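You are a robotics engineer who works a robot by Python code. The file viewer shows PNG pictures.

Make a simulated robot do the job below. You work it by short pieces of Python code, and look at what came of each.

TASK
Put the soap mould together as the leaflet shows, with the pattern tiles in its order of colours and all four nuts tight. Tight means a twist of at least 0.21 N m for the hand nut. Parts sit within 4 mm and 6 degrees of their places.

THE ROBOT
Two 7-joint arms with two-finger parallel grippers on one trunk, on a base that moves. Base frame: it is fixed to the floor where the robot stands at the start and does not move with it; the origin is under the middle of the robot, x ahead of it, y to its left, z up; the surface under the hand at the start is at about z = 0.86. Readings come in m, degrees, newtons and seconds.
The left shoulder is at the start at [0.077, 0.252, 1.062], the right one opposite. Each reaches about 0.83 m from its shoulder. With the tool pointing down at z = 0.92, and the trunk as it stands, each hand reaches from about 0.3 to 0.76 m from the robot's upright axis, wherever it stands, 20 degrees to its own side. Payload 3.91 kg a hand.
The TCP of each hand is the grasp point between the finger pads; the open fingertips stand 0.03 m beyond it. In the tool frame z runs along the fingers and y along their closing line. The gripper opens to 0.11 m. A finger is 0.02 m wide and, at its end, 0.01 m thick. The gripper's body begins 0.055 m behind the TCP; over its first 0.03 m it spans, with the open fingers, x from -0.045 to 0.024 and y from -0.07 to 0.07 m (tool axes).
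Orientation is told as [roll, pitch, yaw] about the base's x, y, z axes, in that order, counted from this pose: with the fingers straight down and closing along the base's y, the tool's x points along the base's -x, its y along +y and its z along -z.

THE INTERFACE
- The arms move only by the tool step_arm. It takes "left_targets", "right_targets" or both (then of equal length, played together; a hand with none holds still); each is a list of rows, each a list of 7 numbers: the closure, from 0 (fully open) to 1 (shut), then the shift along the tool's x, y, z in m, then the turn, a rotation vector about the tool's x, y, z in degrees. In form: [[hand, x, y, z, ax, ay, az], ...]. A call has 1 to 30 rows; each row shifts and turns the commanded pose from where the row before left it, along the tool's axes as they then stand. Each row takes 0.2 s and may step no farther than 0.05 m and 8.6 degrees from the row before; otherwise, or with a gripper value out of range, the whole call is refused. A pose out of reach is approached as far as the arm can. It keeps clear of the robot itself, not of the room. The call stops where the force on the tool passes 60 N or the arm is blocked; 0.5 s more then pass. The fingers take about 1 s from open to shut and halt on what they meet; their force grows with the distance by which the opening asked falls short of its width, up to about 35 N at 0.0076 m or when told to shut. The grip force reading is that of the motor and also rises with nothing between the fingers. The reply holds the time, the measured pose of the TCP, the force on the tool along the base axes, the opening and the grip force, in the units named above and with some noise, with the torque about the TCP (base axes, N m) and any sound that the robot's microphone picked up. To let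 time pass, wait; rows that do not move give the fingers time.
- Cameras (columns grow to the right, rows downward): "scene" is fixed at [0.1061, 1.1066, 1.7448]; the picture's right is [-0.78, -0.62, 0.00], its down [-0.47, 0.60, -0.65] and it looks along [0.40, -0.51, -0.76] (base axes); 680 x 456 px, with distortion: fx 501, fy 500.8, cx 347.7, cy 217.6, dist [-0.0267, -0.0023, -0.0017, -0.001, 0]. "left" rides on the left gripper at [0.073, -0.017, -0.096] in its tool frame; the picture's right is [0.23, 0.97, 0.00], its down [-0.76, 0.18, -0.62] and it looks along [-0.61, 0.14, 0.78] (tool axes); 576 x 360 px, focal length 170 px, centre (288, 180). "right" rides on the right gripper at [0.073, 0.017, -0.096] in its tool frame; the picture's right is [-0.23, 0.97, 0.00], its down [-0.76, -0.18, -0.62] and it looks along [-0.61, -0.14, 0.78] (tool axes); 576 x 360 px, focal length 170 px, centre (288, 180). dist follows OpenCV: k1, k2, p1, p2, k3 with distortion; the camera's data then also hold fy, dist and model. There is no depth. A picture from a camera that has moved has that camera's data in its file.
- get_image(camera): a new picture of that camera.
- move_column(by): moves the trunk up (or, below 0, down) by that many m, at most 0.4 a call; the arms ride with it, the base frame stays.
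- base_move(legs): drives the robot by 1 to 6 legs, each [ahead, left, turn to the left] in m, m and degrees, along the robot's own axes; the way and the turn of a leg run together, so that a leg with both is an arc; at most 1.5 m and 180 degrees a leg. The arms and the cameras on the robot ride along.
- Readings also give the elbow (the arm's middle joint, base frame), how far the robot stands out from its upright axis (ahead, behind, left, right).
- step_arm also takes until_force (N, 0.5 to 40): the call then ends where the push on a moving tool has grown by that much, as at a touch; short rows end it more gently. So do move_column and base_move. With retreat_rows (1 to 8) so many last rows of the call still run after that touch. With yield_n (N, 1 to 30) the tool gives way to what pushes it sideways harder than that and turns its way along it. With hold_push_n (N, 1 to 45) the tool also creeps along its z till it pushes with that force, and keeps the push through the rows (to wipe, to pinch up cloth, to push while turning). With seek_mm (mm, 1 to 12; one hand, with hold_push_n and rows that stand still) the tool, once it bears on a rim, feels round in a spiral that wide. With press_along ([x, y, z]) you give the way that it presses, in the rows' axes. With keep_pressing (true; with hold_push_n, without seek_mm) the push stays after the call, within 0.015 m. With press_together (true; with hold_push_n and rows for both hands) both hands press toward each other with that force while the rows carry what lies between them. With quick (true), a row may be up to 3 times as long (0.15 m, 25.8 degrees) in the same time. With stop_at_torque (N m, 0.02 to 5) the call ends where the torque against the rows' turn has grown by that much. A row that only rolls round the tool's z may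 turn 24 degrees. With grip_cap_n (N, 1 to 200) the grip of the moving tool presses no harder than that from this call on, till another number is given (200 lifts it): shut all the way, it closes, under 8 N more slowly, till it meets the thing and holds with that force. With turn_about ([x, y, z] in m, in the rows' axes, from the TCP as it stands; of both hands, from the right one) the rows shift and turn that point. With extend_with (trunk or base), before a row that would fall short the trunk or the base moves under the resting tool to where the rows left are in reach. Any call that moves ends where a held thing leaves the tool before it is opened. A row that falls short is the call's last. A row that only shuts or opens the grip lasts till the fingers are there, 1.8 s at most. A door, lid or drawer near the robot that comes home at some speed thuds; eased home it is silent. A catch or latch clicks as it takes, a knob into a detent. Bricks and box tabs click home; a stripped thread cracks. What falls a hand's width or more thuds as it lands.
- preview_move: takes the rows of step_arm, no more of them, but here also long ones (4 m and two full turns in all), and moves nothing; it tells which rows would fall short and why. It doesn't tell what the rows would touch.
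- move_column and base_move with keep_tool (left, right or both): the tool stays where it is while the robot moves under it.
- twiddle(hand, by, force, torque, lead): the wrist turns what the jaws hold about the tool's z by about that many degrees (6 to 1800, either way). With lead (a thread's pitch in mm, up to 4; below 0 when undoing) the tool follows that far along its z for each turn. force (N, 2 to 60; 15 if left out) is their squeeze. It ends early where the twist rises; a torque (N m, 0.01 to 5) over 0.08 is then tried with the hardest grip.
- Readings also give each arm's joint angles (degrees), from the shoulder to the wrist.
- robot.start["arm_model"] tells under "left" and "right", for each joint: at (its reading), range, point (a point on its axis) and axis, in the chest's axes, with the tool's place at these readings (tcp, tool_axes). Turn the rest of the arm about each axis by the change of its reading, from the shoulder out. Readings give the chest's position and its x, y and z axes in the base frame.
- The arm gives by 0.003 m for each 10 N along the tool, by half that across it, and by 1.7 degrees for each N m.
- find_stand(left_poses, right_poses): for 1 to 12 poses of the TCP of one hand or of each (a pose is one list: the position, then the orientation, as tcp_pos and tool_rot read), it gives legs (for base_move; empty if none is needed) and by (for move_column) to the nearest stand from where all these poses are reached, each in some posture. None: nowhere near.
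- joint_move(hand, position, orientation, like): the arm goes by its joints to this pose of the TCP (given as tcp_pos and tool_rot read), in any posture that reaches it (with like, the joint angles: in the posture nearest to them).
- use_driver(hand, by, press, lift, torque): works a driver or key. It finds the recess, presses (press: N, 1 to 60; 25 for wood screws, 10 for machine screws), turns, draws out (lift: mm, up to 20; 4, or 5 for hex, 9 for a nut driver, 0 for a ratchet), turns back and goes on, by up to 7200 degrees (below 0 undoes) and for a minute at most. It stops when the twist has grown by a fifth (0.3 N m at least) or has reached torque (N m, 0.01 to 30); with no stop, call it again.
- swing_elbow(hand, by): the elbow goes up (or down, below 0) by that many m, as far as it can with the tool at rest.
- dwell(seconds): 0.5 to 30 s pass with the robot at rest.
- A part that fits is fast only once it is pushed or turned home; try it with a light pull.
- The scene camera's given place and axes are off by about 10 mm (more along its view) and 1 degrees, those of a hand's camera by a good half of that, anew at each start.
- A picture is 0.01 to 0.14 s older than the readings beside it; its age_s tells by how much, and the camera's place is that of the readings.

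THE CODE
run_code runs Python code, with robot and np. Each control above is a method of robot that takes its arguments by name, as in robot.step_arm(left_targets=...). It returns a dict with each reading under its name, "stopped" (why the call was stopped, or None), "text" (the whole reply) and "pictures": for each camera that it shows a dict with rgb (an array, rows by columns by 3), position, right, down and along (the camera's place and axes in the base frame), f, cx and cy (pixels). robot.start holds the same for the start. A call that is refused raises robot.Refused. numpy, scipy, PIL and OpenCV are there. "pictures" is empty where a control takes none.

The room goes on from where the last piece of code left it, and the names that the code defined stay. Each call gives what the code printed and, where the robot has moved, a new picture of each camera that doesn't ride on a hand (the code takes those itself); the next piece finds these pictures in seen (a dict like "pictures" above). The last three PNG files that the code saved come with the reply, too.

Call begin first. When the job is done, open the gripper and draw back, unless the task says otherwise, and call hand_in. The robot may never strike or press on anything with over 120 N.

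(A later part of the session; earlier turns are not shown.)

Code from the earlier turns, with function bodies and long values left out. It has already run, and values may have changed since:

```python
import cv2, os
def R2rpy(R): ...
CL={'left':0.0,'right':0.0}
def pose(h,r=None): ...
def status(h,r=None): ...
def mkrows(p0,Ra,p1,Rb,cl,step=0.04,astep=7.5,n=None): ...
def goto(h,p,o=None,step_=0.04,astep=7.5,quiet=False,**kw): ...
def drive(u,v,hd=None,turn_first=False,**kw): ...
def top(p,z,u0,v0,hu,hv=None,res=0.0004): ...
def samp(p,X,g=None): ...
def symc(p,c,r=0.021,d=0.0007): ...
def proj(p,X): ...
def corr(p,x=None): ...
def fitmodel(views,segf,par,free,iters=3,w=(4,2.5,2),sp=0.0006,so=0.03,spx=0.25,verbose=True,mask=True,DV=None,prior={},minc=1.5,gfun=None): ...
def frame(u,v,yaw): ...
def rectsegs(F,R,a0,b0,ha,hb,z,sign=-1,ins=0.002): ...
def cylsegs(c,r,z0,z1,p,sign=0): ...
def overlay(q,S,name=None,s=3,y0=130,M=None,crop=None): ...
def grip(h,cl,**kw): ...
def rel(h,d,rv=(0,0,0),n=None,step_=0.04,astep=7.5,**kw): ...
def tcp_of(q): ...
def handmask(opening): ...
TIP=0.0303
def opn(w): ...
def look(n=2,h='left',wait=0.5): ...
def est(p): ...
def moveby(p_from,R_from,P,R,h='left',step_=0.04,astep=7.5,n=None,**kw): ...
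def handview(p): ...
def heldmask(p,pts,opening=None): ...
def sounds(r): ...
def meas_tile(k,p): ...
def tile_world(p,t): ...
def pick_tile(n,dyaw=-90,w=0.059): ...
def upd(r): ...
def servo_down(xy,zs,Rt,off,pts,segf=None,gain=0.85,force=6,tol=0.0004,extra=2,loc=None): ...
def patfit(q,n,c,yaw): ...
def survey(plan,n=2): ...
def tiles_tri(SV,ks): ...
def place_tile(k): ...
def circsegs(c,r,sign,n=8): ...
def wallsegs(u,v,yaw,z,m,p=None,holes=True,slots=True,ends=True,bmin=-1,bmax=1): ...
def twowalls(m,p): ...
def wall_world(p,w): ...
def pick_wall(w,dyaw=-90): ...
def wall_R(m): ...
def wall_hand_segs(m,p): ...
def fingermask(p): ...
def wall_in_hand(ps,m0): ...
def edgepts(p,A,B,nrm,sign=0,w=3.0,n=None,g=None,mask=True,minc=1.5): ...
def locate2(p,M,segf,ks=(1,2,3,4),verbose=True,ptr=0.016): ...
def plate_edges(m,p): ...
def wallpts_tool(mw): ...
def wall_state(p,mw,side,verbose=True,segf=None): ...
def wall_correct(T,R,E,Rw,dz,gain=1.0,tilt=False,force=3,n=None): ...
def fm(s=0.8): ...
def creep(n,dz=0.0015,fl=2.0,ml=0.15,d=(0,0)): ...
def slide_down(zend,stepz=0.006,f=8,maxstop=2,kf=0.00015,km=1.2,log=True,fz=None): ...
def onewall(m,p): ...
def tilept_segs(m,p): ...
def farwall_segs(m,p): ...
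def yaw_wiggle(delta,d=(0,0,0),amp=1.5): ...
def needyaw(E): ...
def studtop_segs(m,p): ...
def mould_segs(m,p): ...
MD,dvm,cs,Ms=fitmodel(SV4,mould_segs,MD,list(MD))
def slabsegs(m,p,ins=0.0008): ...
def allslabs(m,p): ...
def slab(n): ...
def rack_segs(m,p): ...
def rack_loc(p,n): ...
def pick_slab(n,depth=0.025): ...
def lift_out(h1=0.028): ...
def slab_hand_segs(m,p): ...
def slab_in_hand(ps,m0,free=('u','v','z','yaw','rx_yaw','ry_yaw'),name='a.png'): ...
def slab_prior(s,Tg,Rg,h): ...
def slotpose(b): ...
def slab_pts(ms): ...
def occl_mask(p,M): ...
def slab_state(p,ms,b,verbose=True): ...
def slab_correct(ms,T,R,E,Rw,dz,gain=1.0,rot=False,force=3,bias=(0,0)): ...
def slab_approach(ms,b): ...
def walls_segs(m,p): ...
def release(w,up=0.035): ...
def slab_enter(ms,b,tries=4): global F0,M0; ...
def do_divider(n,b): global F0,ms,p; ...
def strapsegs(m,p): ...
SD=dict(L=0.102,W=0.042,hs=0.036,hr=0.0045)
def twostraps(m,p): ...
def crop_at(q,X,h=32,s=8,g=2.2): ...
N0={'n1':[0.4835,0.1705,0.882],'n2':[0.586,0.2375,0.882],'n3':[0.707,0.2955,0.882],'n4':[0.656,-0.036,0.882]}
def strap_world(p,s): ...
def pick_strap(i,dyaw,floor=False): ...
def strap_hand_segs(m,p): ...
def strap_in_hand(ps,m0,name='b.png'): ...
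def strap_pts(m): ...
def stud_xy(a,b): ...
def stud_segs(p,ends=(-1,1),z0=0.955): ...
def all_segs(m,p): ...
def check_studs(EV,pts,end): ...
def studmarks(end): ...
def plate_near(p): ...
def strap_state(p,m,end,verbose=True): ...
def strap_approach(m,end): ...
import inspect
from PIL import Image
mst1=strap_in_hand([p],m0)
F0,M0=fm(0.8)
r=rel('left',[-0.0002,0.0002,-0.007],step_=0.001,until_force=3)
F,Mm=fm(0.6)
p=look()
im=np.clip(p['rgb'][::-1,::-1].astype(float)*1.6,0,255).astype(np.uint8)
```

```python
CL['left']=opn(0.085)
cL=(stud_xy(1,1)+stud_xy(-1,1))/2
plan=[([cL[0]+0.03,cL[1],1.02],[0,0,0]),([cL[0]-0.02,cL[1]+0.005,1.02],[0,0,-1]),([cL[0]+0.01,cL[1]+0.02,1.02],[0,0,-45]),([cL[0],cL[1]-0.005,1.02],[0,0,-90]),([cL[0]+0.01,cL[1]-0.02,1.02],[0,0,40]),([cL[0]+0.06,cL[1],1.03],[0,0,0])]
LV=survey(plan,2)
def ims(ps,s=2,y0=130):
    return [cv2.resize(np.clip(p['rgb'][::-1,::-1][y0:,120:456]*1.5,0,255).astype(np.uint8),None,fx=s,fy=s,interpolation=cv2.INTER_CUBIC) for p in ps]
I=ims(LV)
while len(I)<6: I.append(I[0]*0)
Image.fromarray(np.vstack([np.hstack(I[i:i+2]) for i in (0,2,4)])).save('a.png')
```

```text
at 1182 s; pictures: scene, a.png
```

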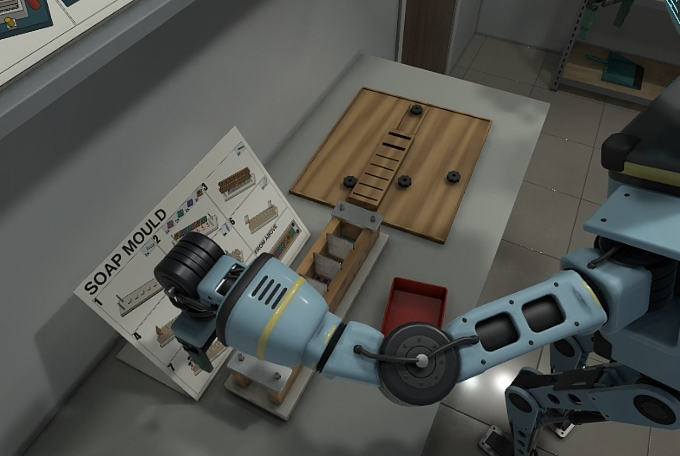

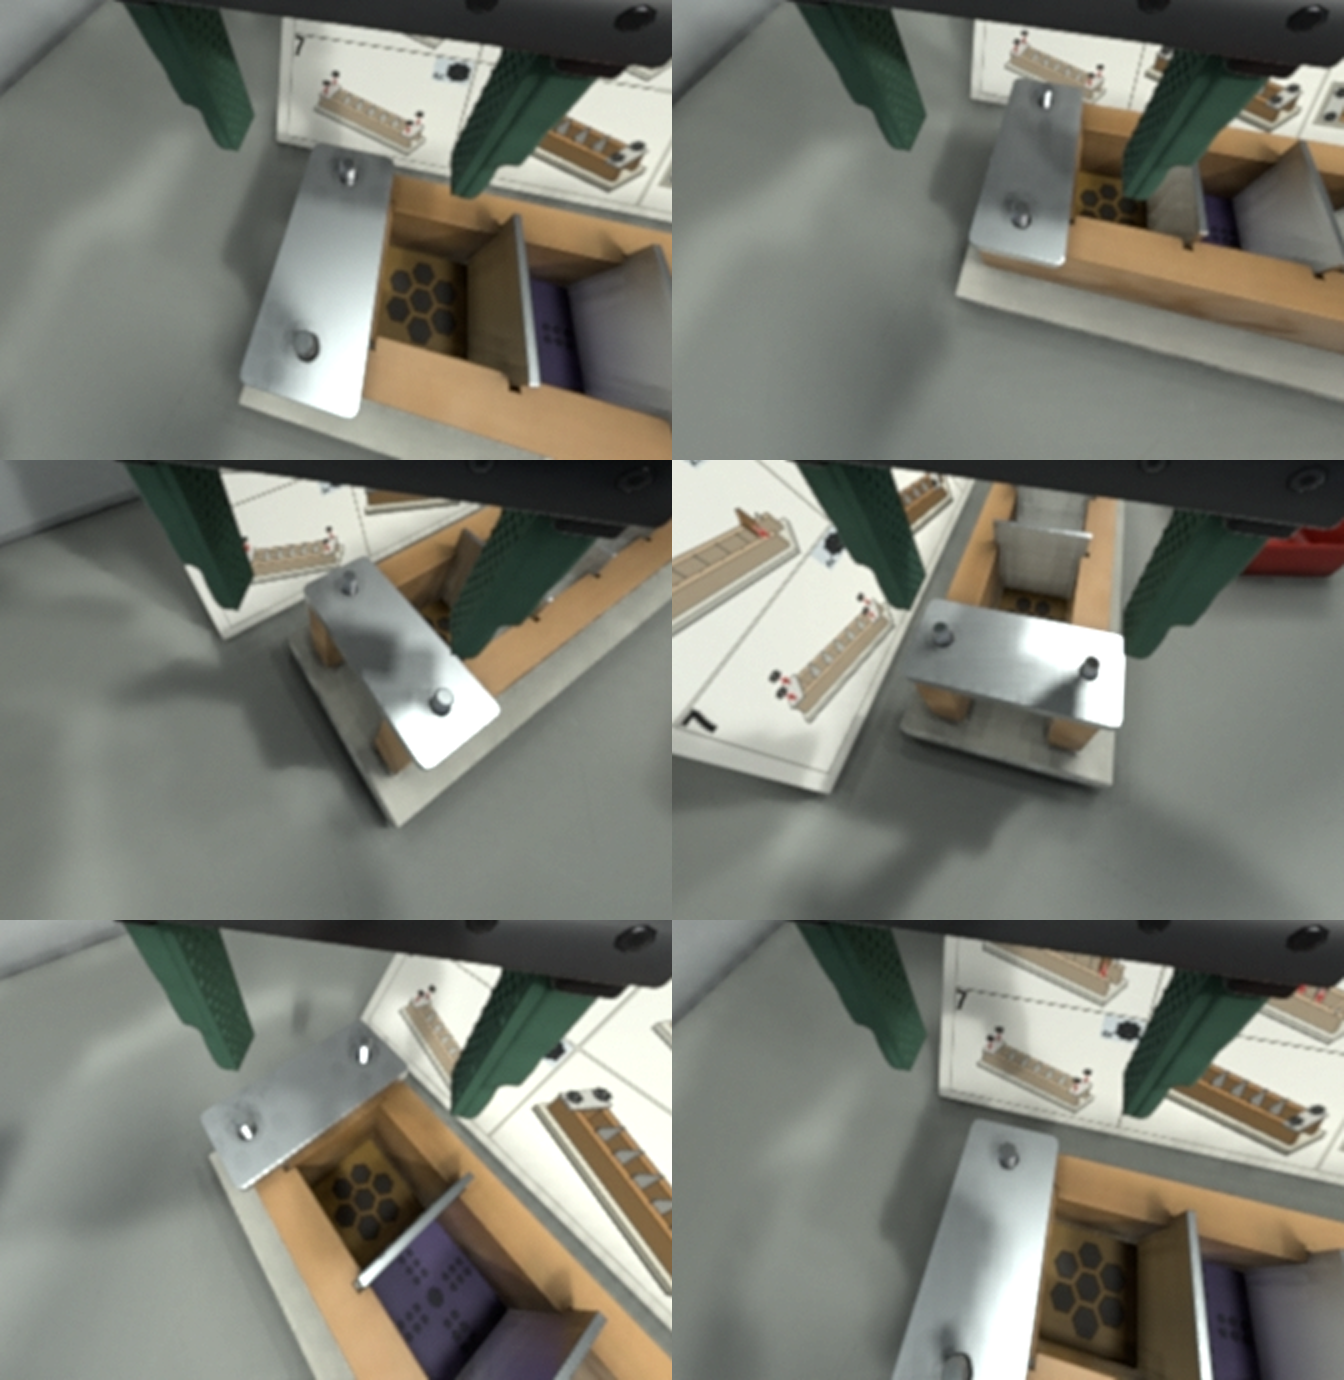

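```python
def strap_outline(m,p):
    F,R=frame(m['u'],m['v'],m['yaw']);out=[]
    for s in rectsegs(F,R,0,0,SD['L']/2,SD['W']/2,m['z'],0,0.005):
        mid=(s[0]+s[1])/2;d=p['position']-mid;lat=d@s[2]
        # an edge whose side face is seen: use it only if that face is wide enough to be told apart
        if 0<lat<0.45*d[2]: out.append(None)
        else: out.append(s)
    return out
def strap_studs(m,p):
    S=strap_outline(m,p)
    for k in('n','f'):
        c=np.array([m['u'+k],m['v'+k],0]);S+=cylsegs(c,0.004,0.956,0.965,p,0)
    return S
def fit_end(V,end):
    c=(stud_xy(1,end)+stud_xy(-1,end))/2
    m=dict(u=c[0],v=c[1],z=0.954,yaw=MD['pyaw'],un=stud_xy(-1,end)[0],vn=stud_xy(-1,end)[1],uf=stud_xy(1,end)[0],vf=stud_xy(1,end)[1])
    m,dv,cams,Mm=fitmodel(V,strap_outline,m,['u','v','z','yaw'],w=(3,2,1.5),mask=handmask(V[0]['open']))
    F,R=frame(m['u'],m['v'],m['yaw']);m.update(un=F(-.036,0,0)[0],vn=F(-.036,0,0)[1],uf=F(.036,0,0)[0],vf=F(.036,0,0)[1]);m1=dict(m)
    m,dv,cams,Mm=fitmodel(V,strap_studs,m,['u','v','z','yaw','un','vn','uf','vf'],w=(1.5,1.5,1.2),mask=handmask(V[0]['open']),DV=dv,prior=dict(un=.0005,vn=.0005,uf=.0005,vf=.0005))
    print('stud - hole mm',np.round([(m[k]-m1[k])*1e3 for k in('un','vn','uf','vf')],2),'vs old',np.round((np.array([m['un'],m['vn'],m['uf'],m['vf']])-np.r_[stud_xy(-1,end)[:2],stud_xy(1,end)[:2]])*1e3,2))
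    return m,cams,Mm
EL,cams,Mm=fit_end(LV,1)
I=[overlay(c,strap_studs(EL,c),None,s=3,M=M_,crop=(190,150,410,360)) for c,M_ in zip(cams,Mm)]
Image.fromarray(np.vstack([np.hstack(I[:3]),np.hstack(I[3:6])])).save('a.png')
```

```text
n 210 mad px 0.08 u=0.6238(0.3) v=0.8164(0.3) z=0.9551(0.3) yaw=-0.51(0.05) | dv rms [0.26 0.31 0.48]
n 224 mad px 0.08 u=0.6240(0.2) v=0.8163(0.2) z=0.9550(0.3) yaw=-0.51(0.05) un=0.5877(0.2) vn=0.8161(0.3) uf=0.6595(0.3) vf=0.8167(0.2) | dv rms [0.28 0.35 0.52]
stud - hole mm [-0.14 -0.52 -0.36  0.7 ] vs old [-0.04 -1.09 -0.27  0.51]
at 1182 s; pictures: a.png
```

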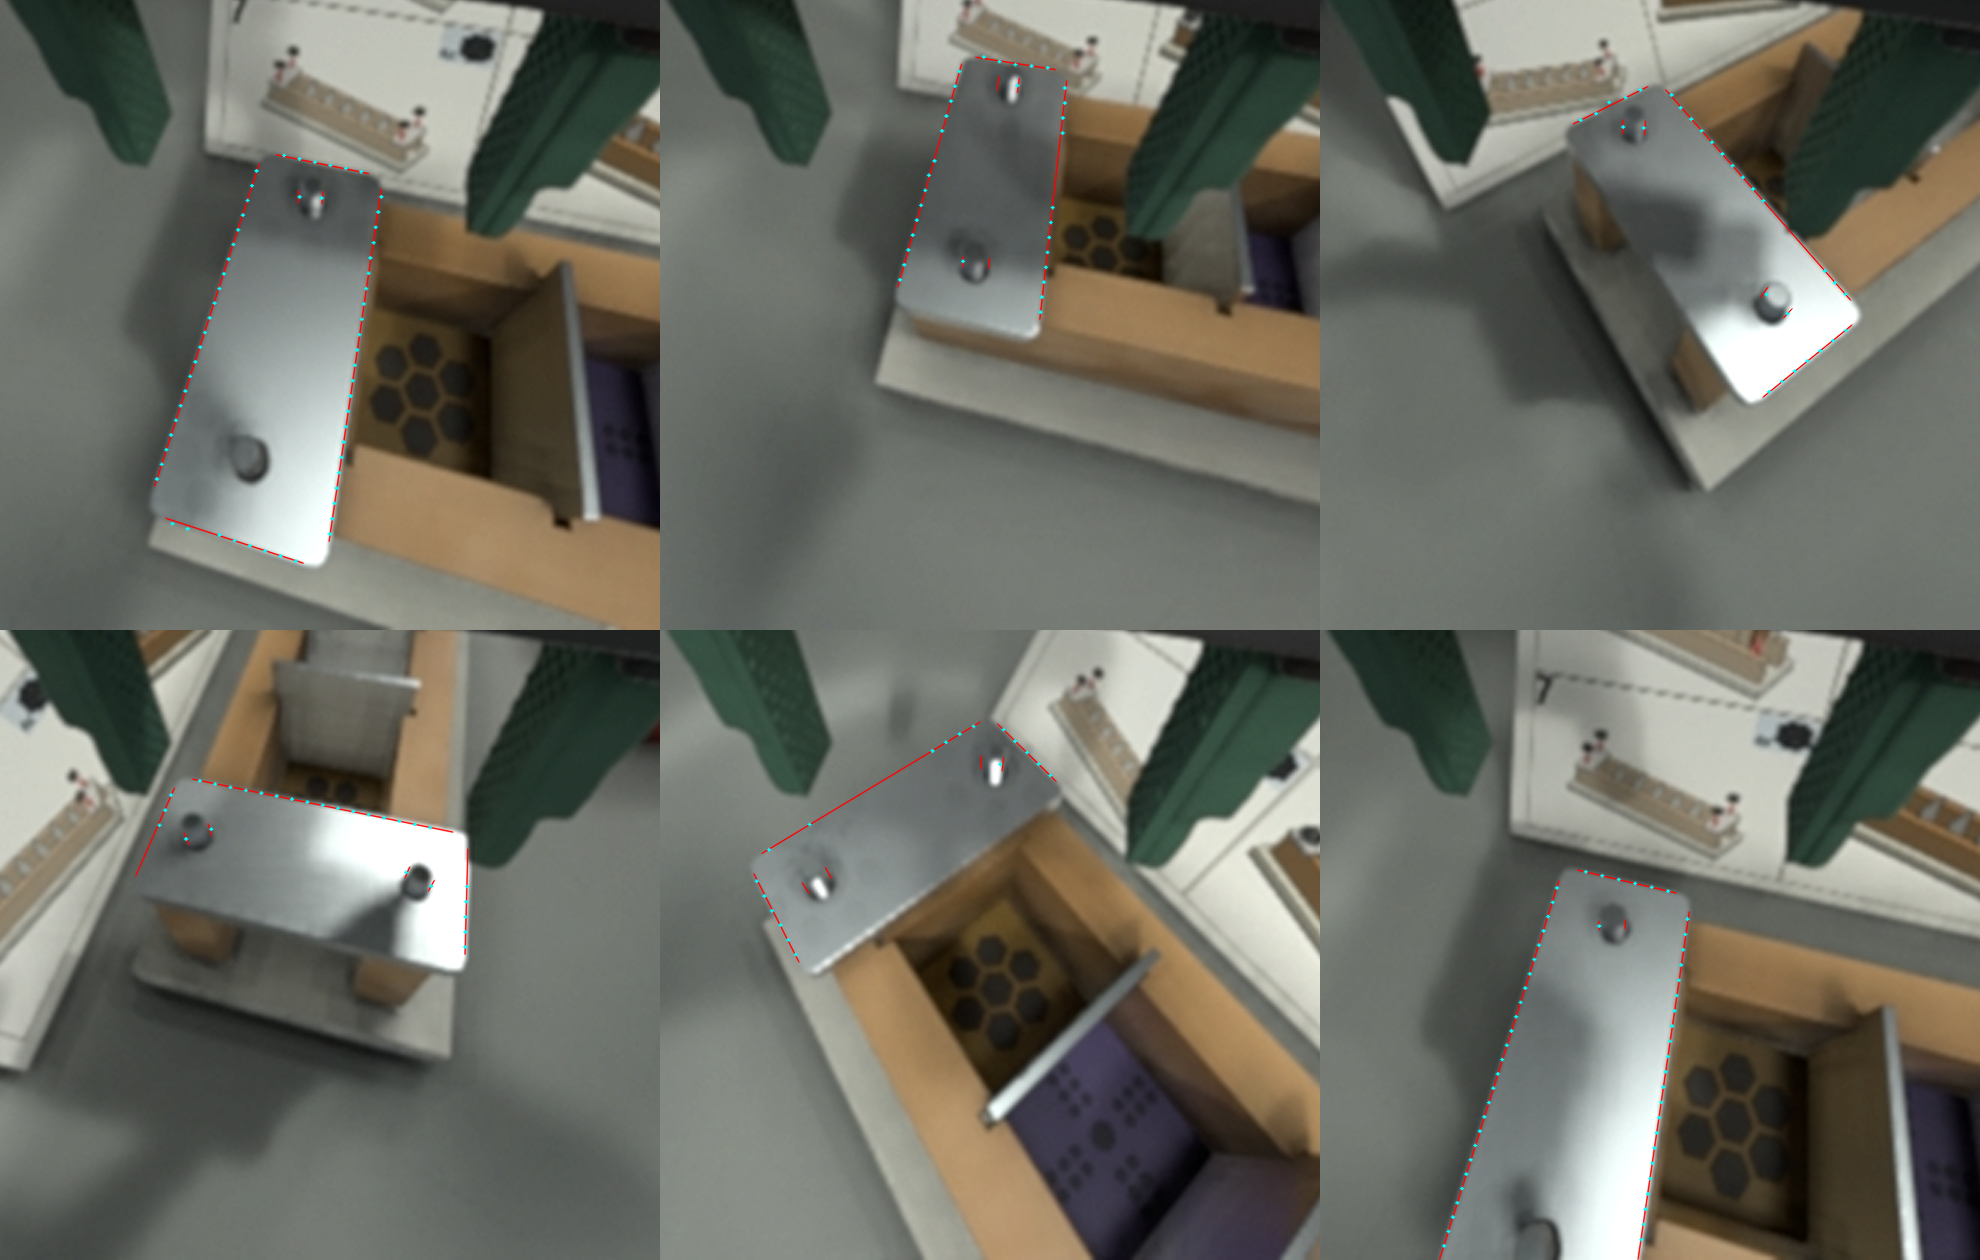

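```python
goto('left',[0.60,0.70,1.06],[0,0,0],quiet=True)
drive(0.021,0.2)
cR=(stud_xy(1,-1)+stud_xy(-1,-1))/2
goto('left',[cR[0],cR[1],1.06],[0,0,0],quiet=True)
plan=[([cR[0]+0.03,cR[1],1.02],[0,0,0]),([cR[0]-0.02,cR[1]+0.005,1.02],[0,0,-1]),([cR[0]+0.01,cR[1]+0.0,1.025],[0,0,-45]),([cR[0],cR[1]-0.005,1.025],[0,0,-90]),([cR[0]+0.01,cR[1]-0.0,1.02],[0,0,40]),([cR[0]+0.06,cR[1],1.03],[0,0,0])]
RV=survey(plan,2)
ER,cams,Mm=fit_end(RV,-1)
I=[overlay(c,strap_studs(ER,c),None,s=3,M=M_,crop=(190,150,410,360)) for c,M_ in zip(cams,Mm)]
while len(I)<6: I.append(I[0]*0)
Image.fromarray(np.vstack([np.hstack(I[:3]),np.hstack(I[3:6])])).save('a.png')
```

```text
base [  0.022   0.203 -21.   ] None dt 2.0 [0.485, 0.28, 0.639, 0.624]
n 237 mad px 0.08 u=0.6184(0.3) v=0.4429(0.3) z=0.9546(0.3) yaw=-0.54(0.05) | dv rms [0.34 0.35 0.33]
n 255 mad px 0.09 u=0.6186(0.2) v=0.4427(0.2) z=0.9546(0.3) yaw=-0.54(0.05) un=0.5824(0.2) vn=0.4436(0.3) uf=0.6538(0.3) vf=0.4432(0.2) | dv rms [0.34 0.41 0.33]
stud - hole mm [ 0.02  0.32 -0.59  0.63] vs old [-0.02 -0.11 -0.63  0.54]
at 1200 s; pictures: scene, a.png
```

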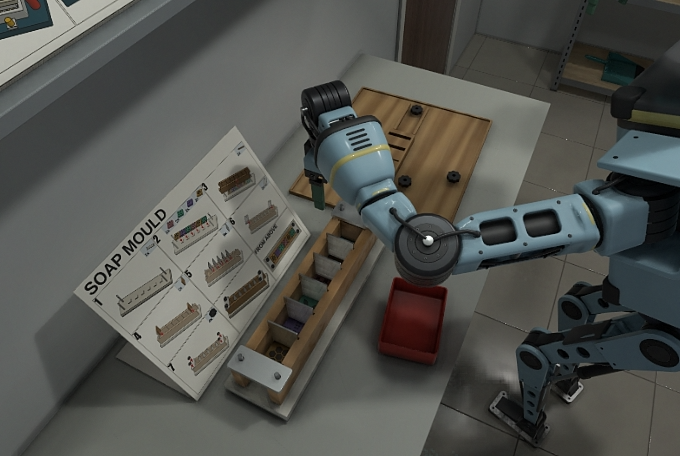

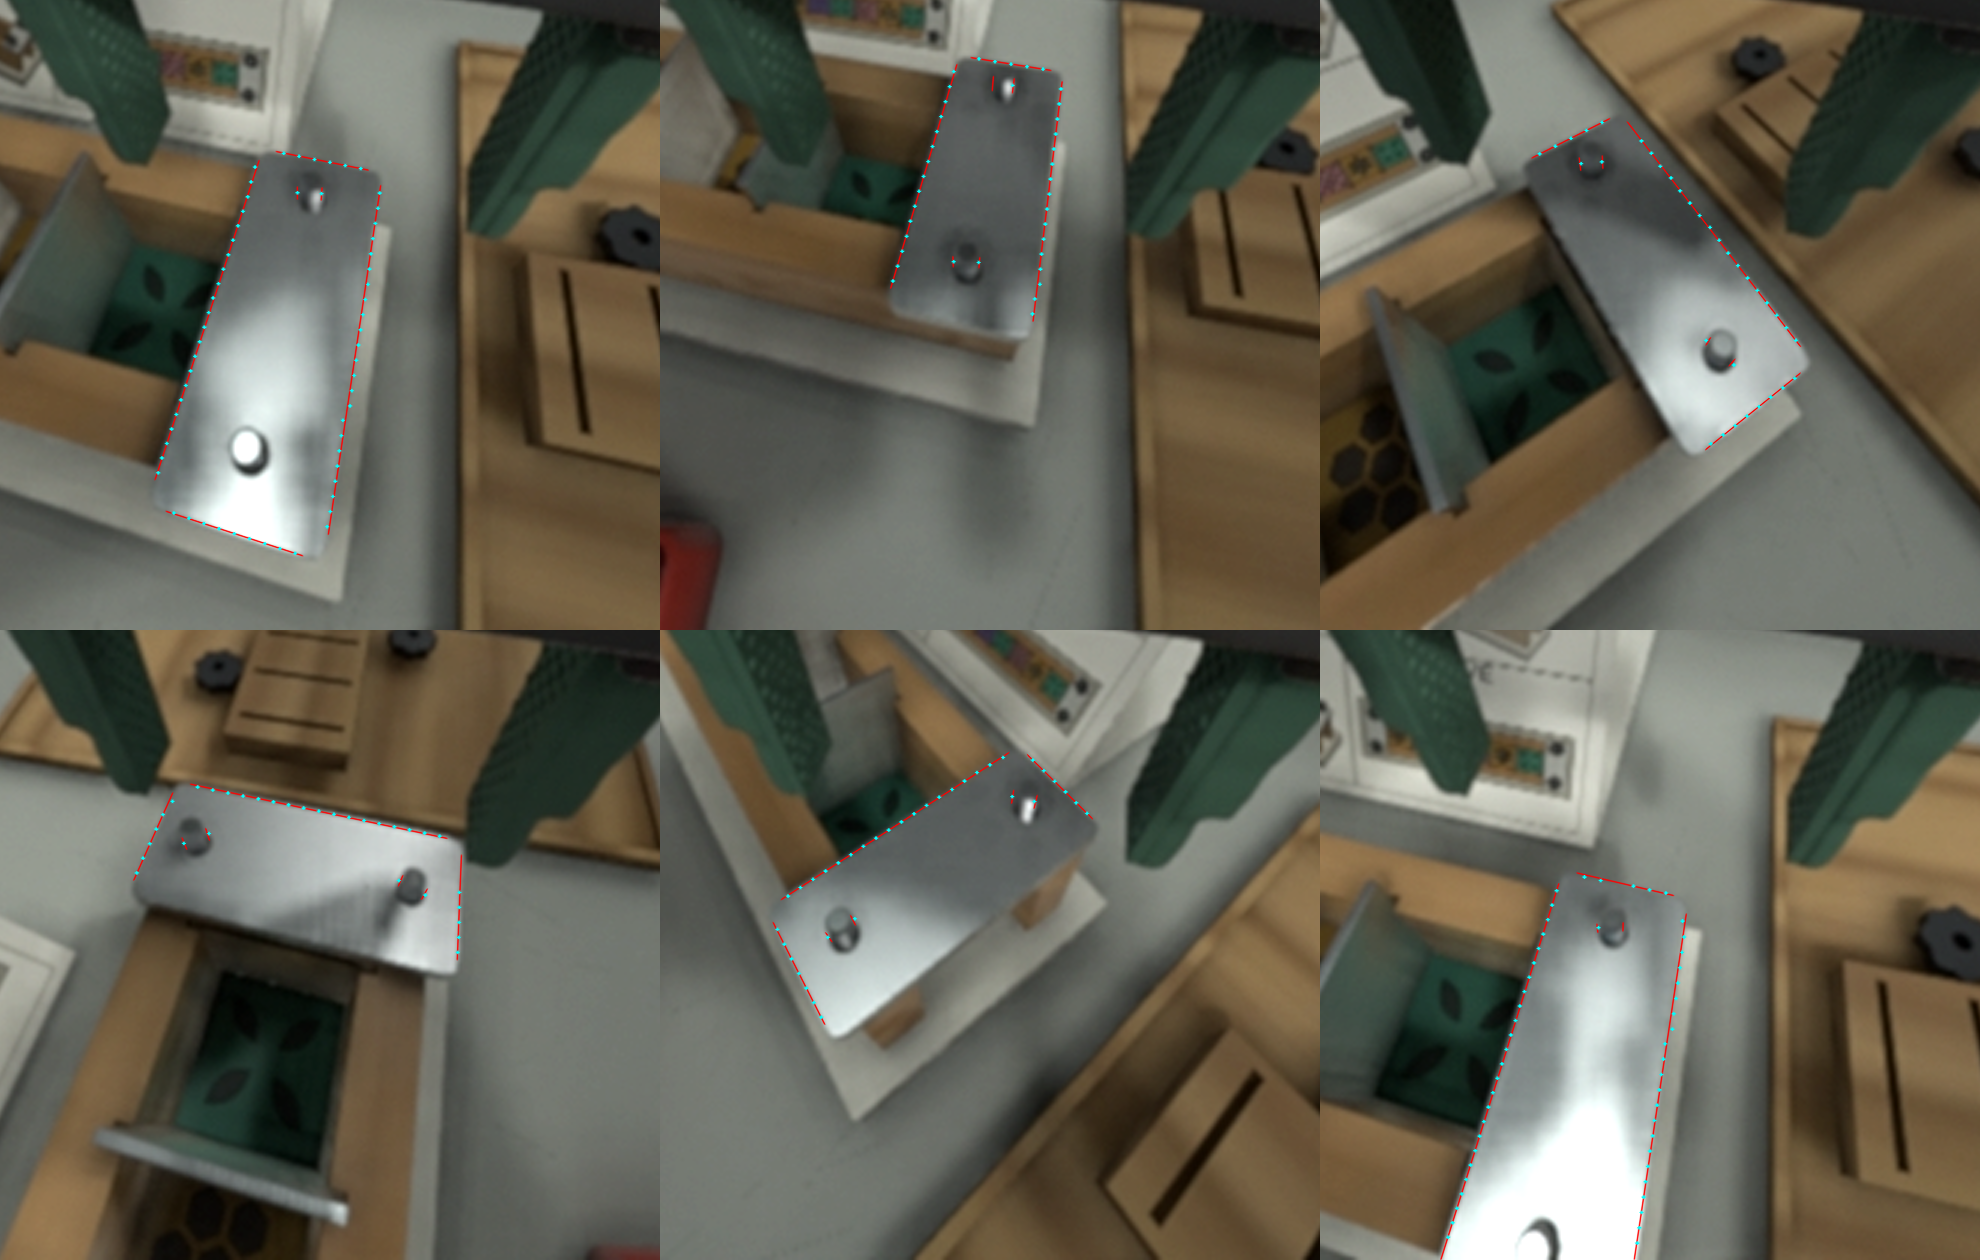

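```python
goto('left',[0.60,0.30,1.05],[0,0,0],quiet=True)
n=np.array(N0['n2'])
plan=[([n[0]+0.05,n[1],0.96],[0,0,0]),([n[0],n[1],0.945],[0,0,0]),([n[0]-0.05,n[1],0.925],[0,0,0]),([n[0],n[1]+0.0,0.945],[0,0,-90]),([n[0]-0.10,n[1]-0.067,0.94],[0,0,0]),([n[0]-0.06,n[1]-0.067,0.94],[0,0,0])]
UV=survey(plan,3)
I=[crop_at(corr(p),np.array(N0['n2' if i<4 else 'n1'])-[0,0,0.005],h=32,s=9,g=2.8) for i,p in enumerate(UV)]
Image.fromarray(np.vstack([np.hstack(I[:3]),np.hstack(I[3:6])])).save('a.png')
```

```text
at 1215 s; pictures: scene, a.png
```

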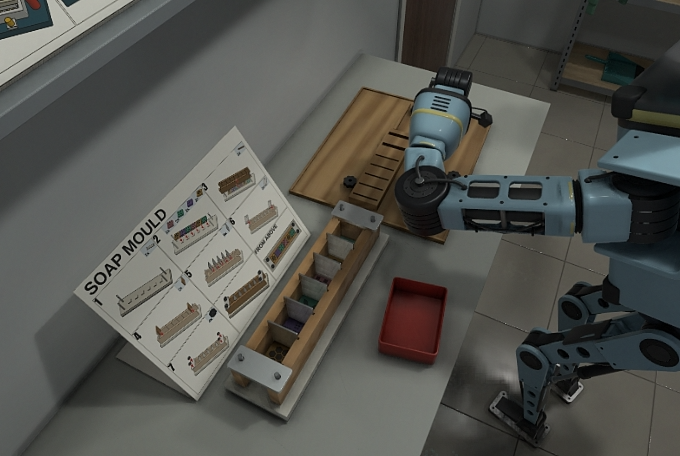

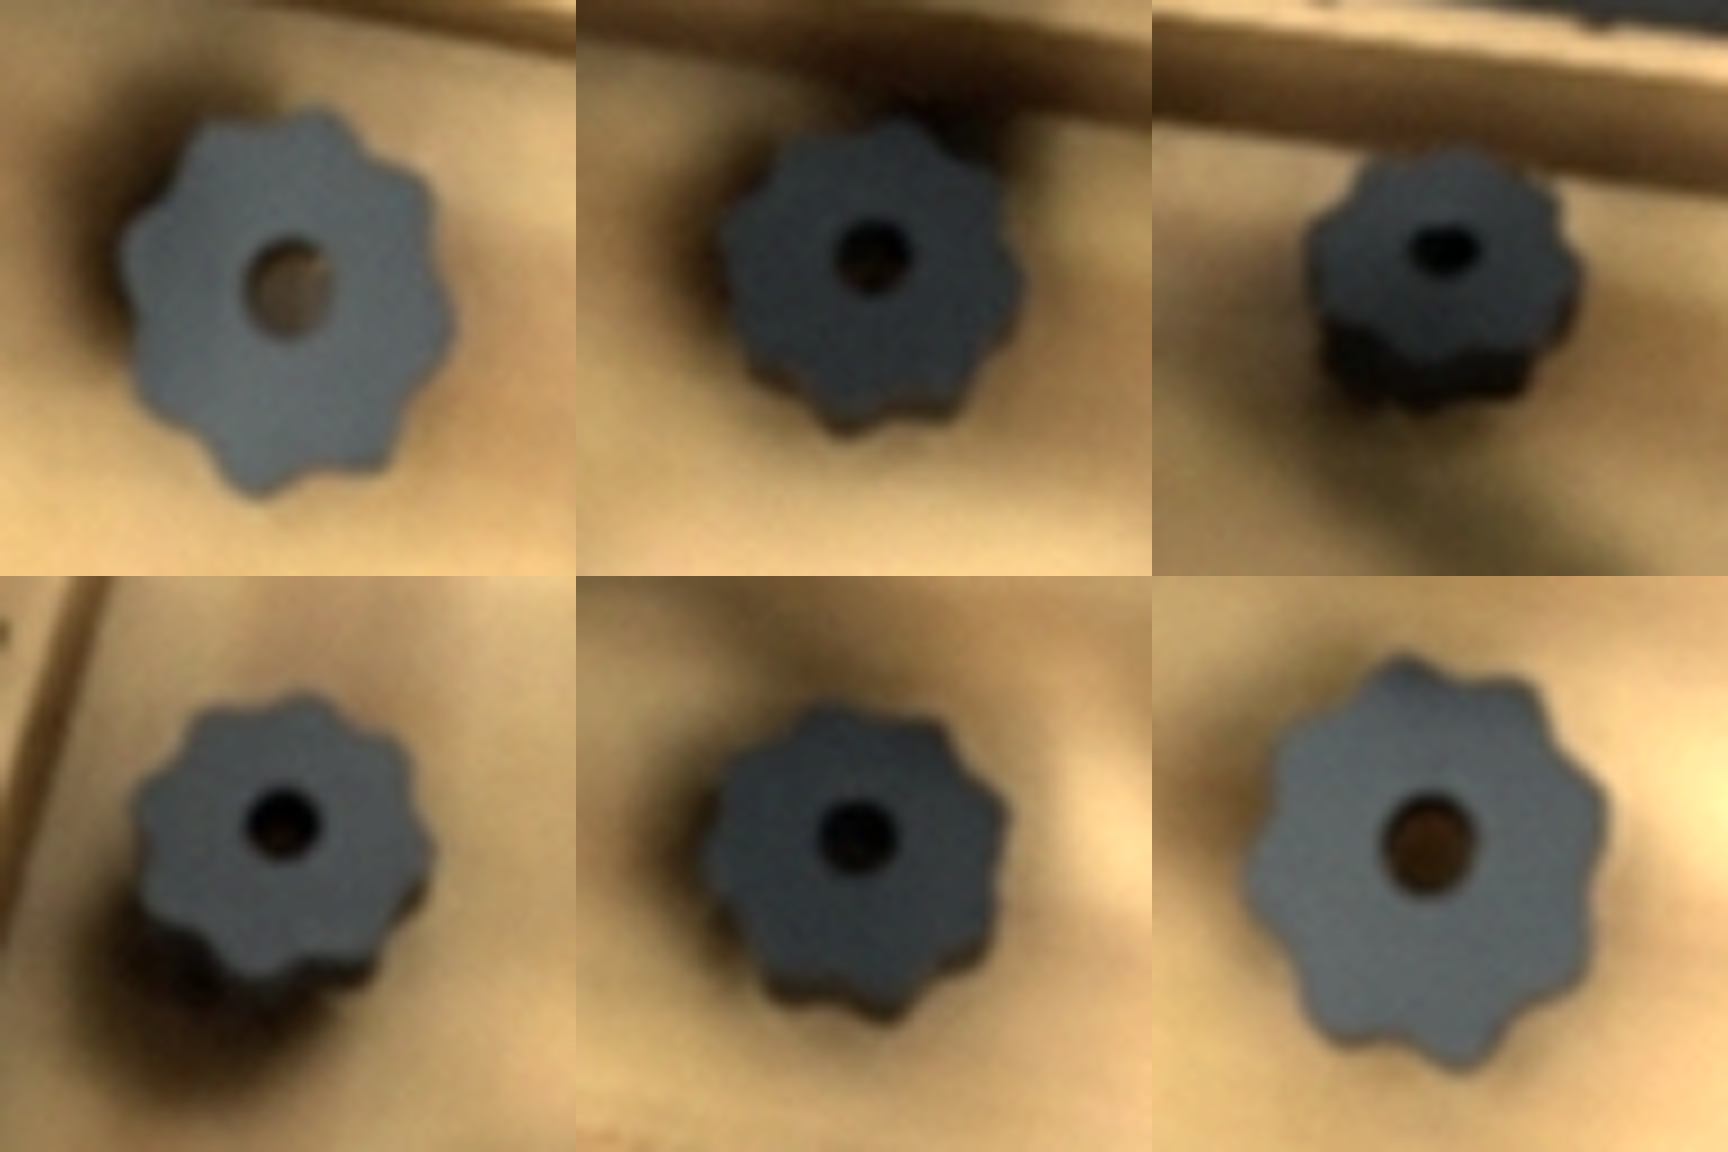

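```python
def nut_top_segs(m,p,Rw=np.eye(3),hole=True,n=32):
    c=np.array([m['u'],m['v'],m['z']]);S=[]
    def P(th): 
        r=m['r0']+m['a']*np.cos(8*th);a=th+np.radians(m['yaw']);return c+Rw@np.array([r*np.cos(a),r*np.sin(a),0])
    for k in range(n):
        th=k*2*np.pi/n;A=P(th-0.06);B=P(th+0.06);mid=P(th);t=(B-A);sh=mid-(A+B)/2
        nr=np.cross(t,Rw[:,2]);nr/=np.linalg.norm(nr);d=p['position']-mid
        if d@nr>0.01*(d@Rw[:,2]): S.append(None)
        else: S.append((A+sh*0.6,B+sh*0.6,nr,1))
    if hole: S+=[(c+Rw@(s[0]),c+Rw@(s[1]),Rw@s[2],0) for s in circsegs(np.zeros(3),m['hr'],0)]
    return S
def fixsel(f,m0):
    # freeze the visibility choice at the first parameters so that segments do not come and go inside a fit
    cache={}
    def g(m,p):
        key=tuple(np.round(p['position'],3))
        if key not in cache: cache[key]=[s is not None for s in f(m0,p)]
        S=f(m,dict(position=np.array([m['u'],m['v'],m['z']+1.0])))
        return [s if k else None for s,k in zip(S,cache[key])]
    return g
def lobe_yaw(p,c,z,r=0.0158):
    q=corr(p);th=np.radians(np.arange(0,360,2.5));X=np.c_[c[0]+r*np.cos(th),c[1]+r*np.sin(th),np.full(len(th),z)]
    g=np.log(samp(q,X)+3);w=((q['position']-X)[:,:2]*np.c_[np.cos(th),np.sin(th)]).sum(1)<0.01
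    g=g-np.convolve(np.r_[g[-9:],g,g[:8]],np.ones(18)/18,'valid')
    return np.degrees(np.angle(-(g*w*np.exp(8j*th)).sum()))/8
NUT={}
for k,V in(('n2',UV[:4]),('n1',UV[4:])):
    m=dict(u=N0[k][0],v=N0[k][1],z=0.882,r0=0.016,a=0.001,hr=0.0042,yaw=0)
    m,_,_,_=fitmodel(V,lambda m,p:circsegs(np.array([m['u'],m['v'],m['z']]),m['hr'],1),m,['u','v','z'] if k=='n2' else ['u','v'],w=(5,3,2),mask=handmask(V[0]['open']),minc=0.7)
    m['yaw']=lobe_yaw(V[0] if k=='n2' else V[1],[m['u'],m['v']],m['z']);print(m['yaw'])
    for it in range(2):
        m,dv,cams,Mm=fitmodel(V,fixsel(nut_top_segs,m),m,['u','v','z','yaw','r0','a','hr'],w=(2,1.5,1.5),mask=handmask(V[0]['open']),minc=0.7)
    NUT[k]=m
    if k=='n2':
        I=[]
        for c,M_ in zip(cams,Mm):
            uv=proj(c,np.array([m['u'],m['v'],m['z']]))[0];x,y=575-uv[0],359-uv[1]
            I.append(overlay(c,nut_top_segs(m,c),None,s=10,M=M_,crop=(int(x)-28,int(y)-28,int(x)+28,int(y)+28)))
        Image.fromarray(np.clip(np.vstack([np.hstack(I[:2]),np.hstack(I[2:])])*1.8,0,255).astype(np.uint8)).save('a.png')
```

```text
n 32 mad px 0.25 u=0.5849(0.4) v=0.2367(0.3) z=0.8858(0.8) | dv rms [0.4  0.59 0.19]
22.138534689971227
n 80 mad px 0.09 u=0.5856(0.4) v=0.2366(0.3) z=0.8839(0.9) yaw=23.17(0.63) r0=0.0159(0.1) a=-0.0010(0.1) hr=0.0045(0.1) | dv rms [0.42 0.36 0.18]
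n 81 mad px 0.07 u=0.5856(0.4) v=0.2366(0.3) z=0.8840(0.9) yaw=22.62(0.47) r0=0.0158(0.1) a=-0.0010(0.1) hr=0.0045(0.1) | dv rms [0.42 0.35 0.2 ]
n 16 mad px 0.40 u=0.4834(0.5) v=0.1706(0.4) | dv rms [0.08 0.25 0.27]
-19.12256655808964
n 46 mad px 0.10 u=0.4831(1.1) v=0.1706(0.5) z=0.8834(3.2) yaw=-20.47(0.55) r0=0.0160(0.3) a=0.0010(0.1) hr=0.0045(0.1) | dv rms [0.01 0.31 0.04]
n 46 mad px 0.10 u=0.4831(1.1) v=0.1706(0.5) z=0.8835(3.2) yaw=-20.47(0.55) r0=0.0160(0.3) a=0.0010(0.1) hr=0.0045(0.1) | dv rms [0.01 0.31 0.04]
at 1215 s; pictures: a.png
```

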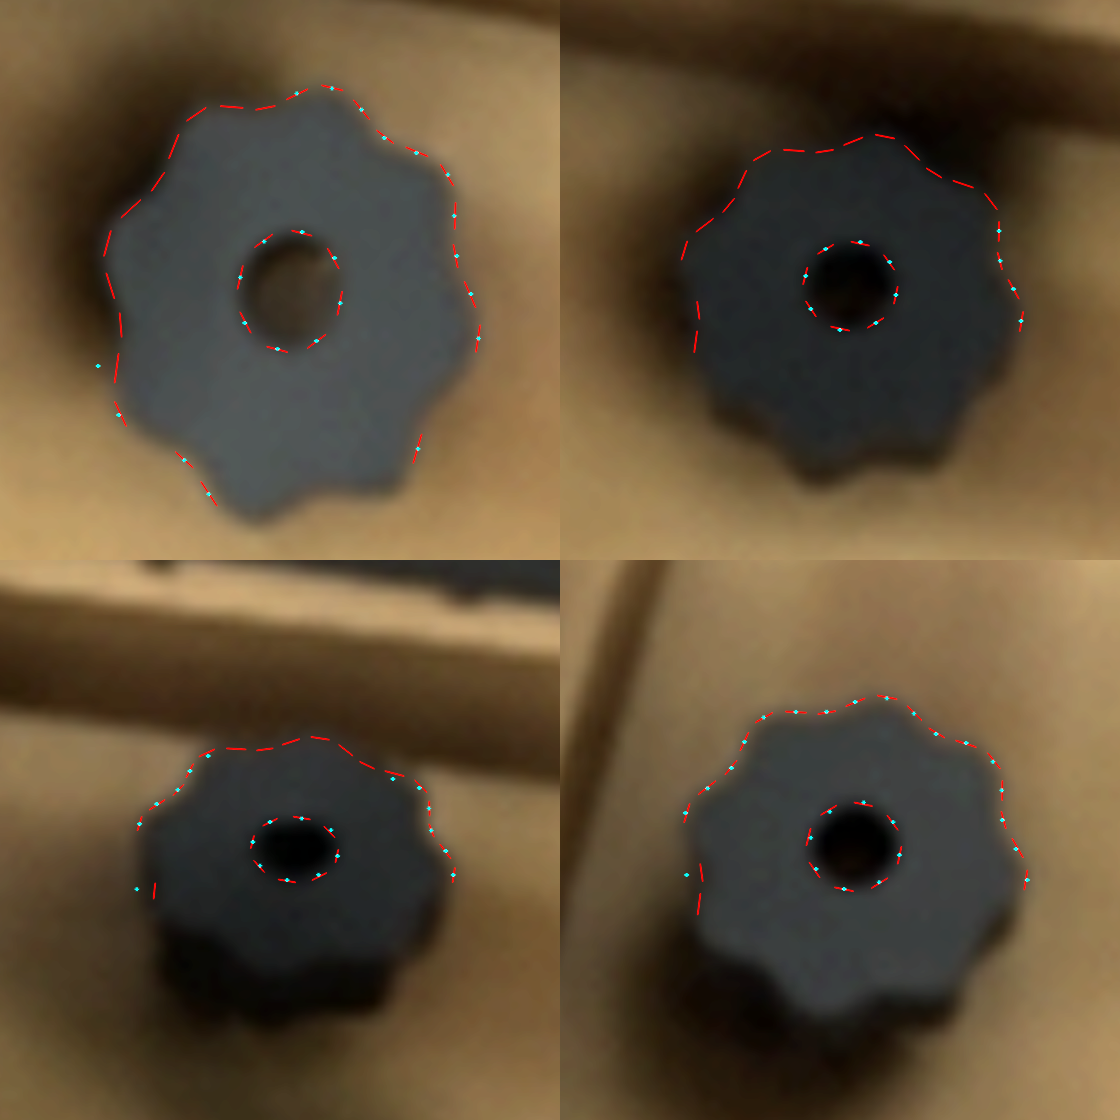

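```python
for j in robot.start['arm_model']['left']['joints'] if 'joints' in robot.start['arm_model']['left'] else robot.start['arm_model']['left']: print(j)
ND=dict(r0=0.0159,a=0.001,hr=0.0045,z=0.884)
NUT['n2']['yaw']=0.12
for k in NUT: NUT[k].update(ND)
def nut_world(p,m,w=(3,2,1.5)):
    q=dict(corr(p));q.pop('hand',None)
    def f(m,p): return [None if s is None else (s[0],s[1],s[2],0) for s in nut_top_segs(m,p)]
    m,_,_,Mm=fitmodel([q],fixsel(f,m),m,['u','v','yaw'],w=w,sp=1e-7,so=1e-5,mask=handmask(p['open']),verbose=False,minc=0.7,prior=dict(yaw=3))
    T,R=tcp_of(q);return m,T,R,Mm[0],q
def show_nut(q,m,Ms,name,S=None,h=30,s=10,g=1.8):
    uv=proj(q,np.array([m['u'],m['v'],m['z']]))[0];x,y=int(575-uv[0]),int(359-uv[1])
    im=np.clip(overlay(q,S or nut_top_segs(m,q),None,s=s,M=Ms,crop=(x-h,y-h,x+h,y+h))*g,0,255).astype(np.uint8)
    if name: Image.fromarray(im).save(name)
    return im
def grasp_yaw(m,near): 
    y=m['yaw']+22.5;return y+45*np.round((near-y)/45)
def approach_nut(k,near):
    s=NUT[k];o=[0,0,grasp_yaw(s,near)];CL['left']=opn(0.048);zg=s['z']-0.011+TIP
    goto('left',[s['u'],s['v'],max(0.97,min(1.03,pose('left')[0][2]))],o,quiet=True)
    goto('left',[s['u'],s['v'],zg+0.028],o,step_=0.025,quiet=True)
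    p=look();m,T,R,Ms,q=nut_world(p,s);print('seen off',np.round([(m['u']-s['u'])*1e3,(m['v']-s['v'])*1e3,m['yaw']-s['yaw']],2),len(Ms))
    I=[show_nut(q,m,Ms,'a.png')]
    assert len(Ms)>12 and abs(m['u']-s['u'])<0.003 and abs(m['v']-s['v'])<0.003
    for z in (zg+0.012,zg+0.002,zg):
        r=moveby(T,R,[m['u'],m['v'],z],[0,0,grasp_yaw(m,near)] if z>zg+0.01 else R,step_=0.004,until_force=4)
        if r['stopped']: status('left');raise Exception('touch')
        p=look();m,T,R,Ms,q=nut_world(p,m);print(np.round((T-[m['u'],m['v'],zg])*1e3,2),np.round(R2rpy(R),2),round(grasp_yaw(m,near),2),len(Ms))
    I.append(show_nut(q,m,Ms,None));Image.fromarray(np.hstack(I)).save('a.png')
    return m,T,R,zg
m,T,R,zg=approach_nut('n1',0)
```

```text
at
range
point
axis
slides
tcp
tool_axes
seen off [ 0.24 -0.28 -0.11] 23
[-1.12 -0.25 12.52] [-0.23  0.18  2.18] 2.54 24
[ 0.35 -0.35  2.53] [-0.18  0.18  2.21] 1.49 25
[ 0.4  -0.39 -0.21] [-0.18  0.15  2.19] 1.82 22
at 1221 s; pictures: scene, a.png
```

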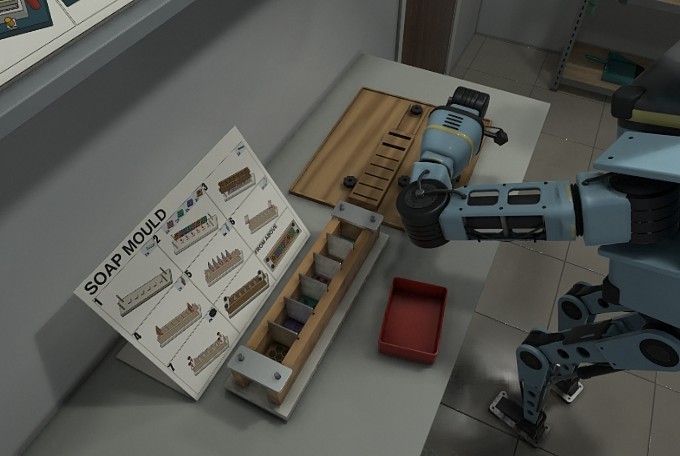

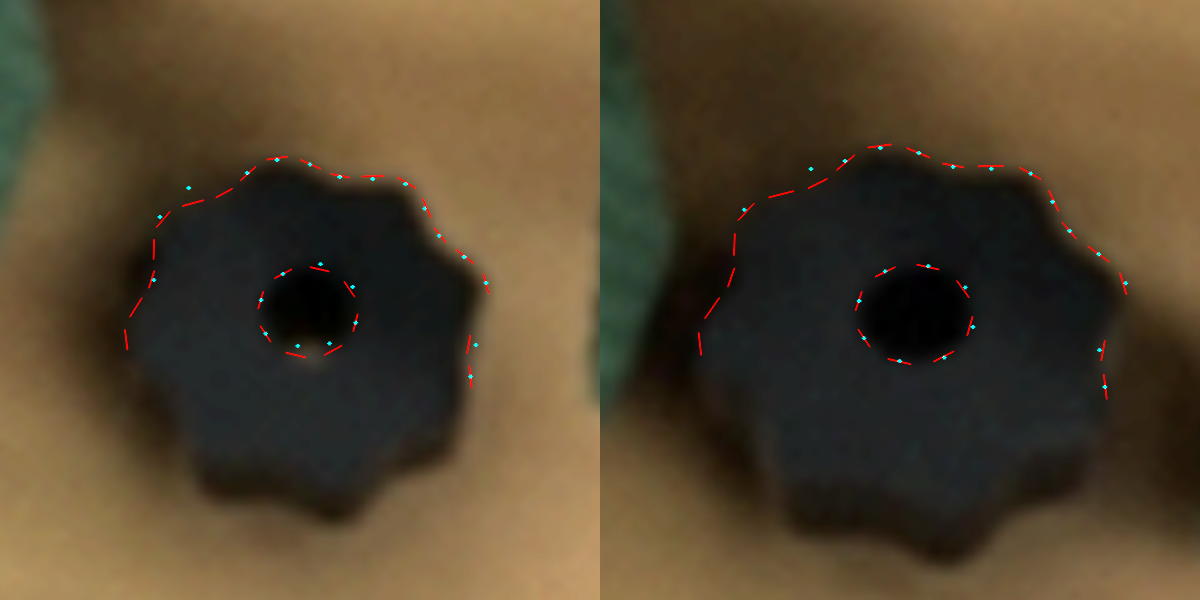

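```python
am=robot.start['arm_model']['left'];print(am['range'],am['axis'][-1],am['tool_axes'])
def nut_in_hand(p,m0,name='b.png'):
    q=handview(p);m=dict(m0)
    def f(m,p): return [None if s is None else (s[0],s[1],s[2],0) for s in nut_top_segs(m,p)]
    m,_,c,M=fitmodel([q],fixsel(f,m),m,['u','v','z','yaw'],w=(2.5,1.5,1.2),sp=1e-7,so=1e-5,mask=fingermask(p),prior={'z':0.0006,'u':0.001,'v':0.0005,'yaw':2},minc=0.7)
    show_nut(c[0],m,M[0],name,h=40,s=9)
    return m
def take_nut(m):
    r=grip('left',1.0);status('left');assert 0.028<r['left_opening']<0.036
    p=look();T,R=est(p)
    r=rel('left',[0,0,0.03],step_=0.006,until_force=6)
    if r['stopped']: status('left');raise Exception('caught')
    rel('left',[0,0,1.04-pose('left')[0][2]],step_=0.03)
    m0=dict(ND,u=0.,v=0.,z=m['z']-T[2],yaw=22.5);print('z0',m0['z'])
    return m0
m0=take_nut(m)
p=look(3);mn=nut_in_hand(p,m0);status('left')
```

```text
[[-66.0, 170.0], [-23.0, 147.0], [-147.0, 147.0], [2.0, 144.0], [-164.0, 164.0], [-115.0, 115.0], [-172.0, 172.0]] [-0.534, -0.0001, 0.8455] [[-0.8455, -0.0008, -0.534], [-0.0007, 1.0, -0.0003], [0.534, 0.0001, -0.8455]]
left p [0.4831 0.1699 0.9037] rpy [-0.1 -0.2  2.2] F [ 0.3 -0.3  0.1] M [ 0.01 -0.03  0.04] open 0.0315 gf 35.8 | stop: None t 1222.0
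z0 -0.01948551440484647
n 20 mad px 0.14 u=-0.0001(0.3) v=0.0001(0.1) z=-0.0197(0.4) yaw=22.21(0.75) | dv rms [0. 0. 0.]
left p [0.4869 0.1684 1.0402] rpy [-0.1 -0.2  2.2] F [-0.9 -0.2 -0.8] M [-0.    0.03  0.01] open 0.0315 gf 35.5 | stop: None t 1225.8
at 1226 s; pictures: scene, b.png
```

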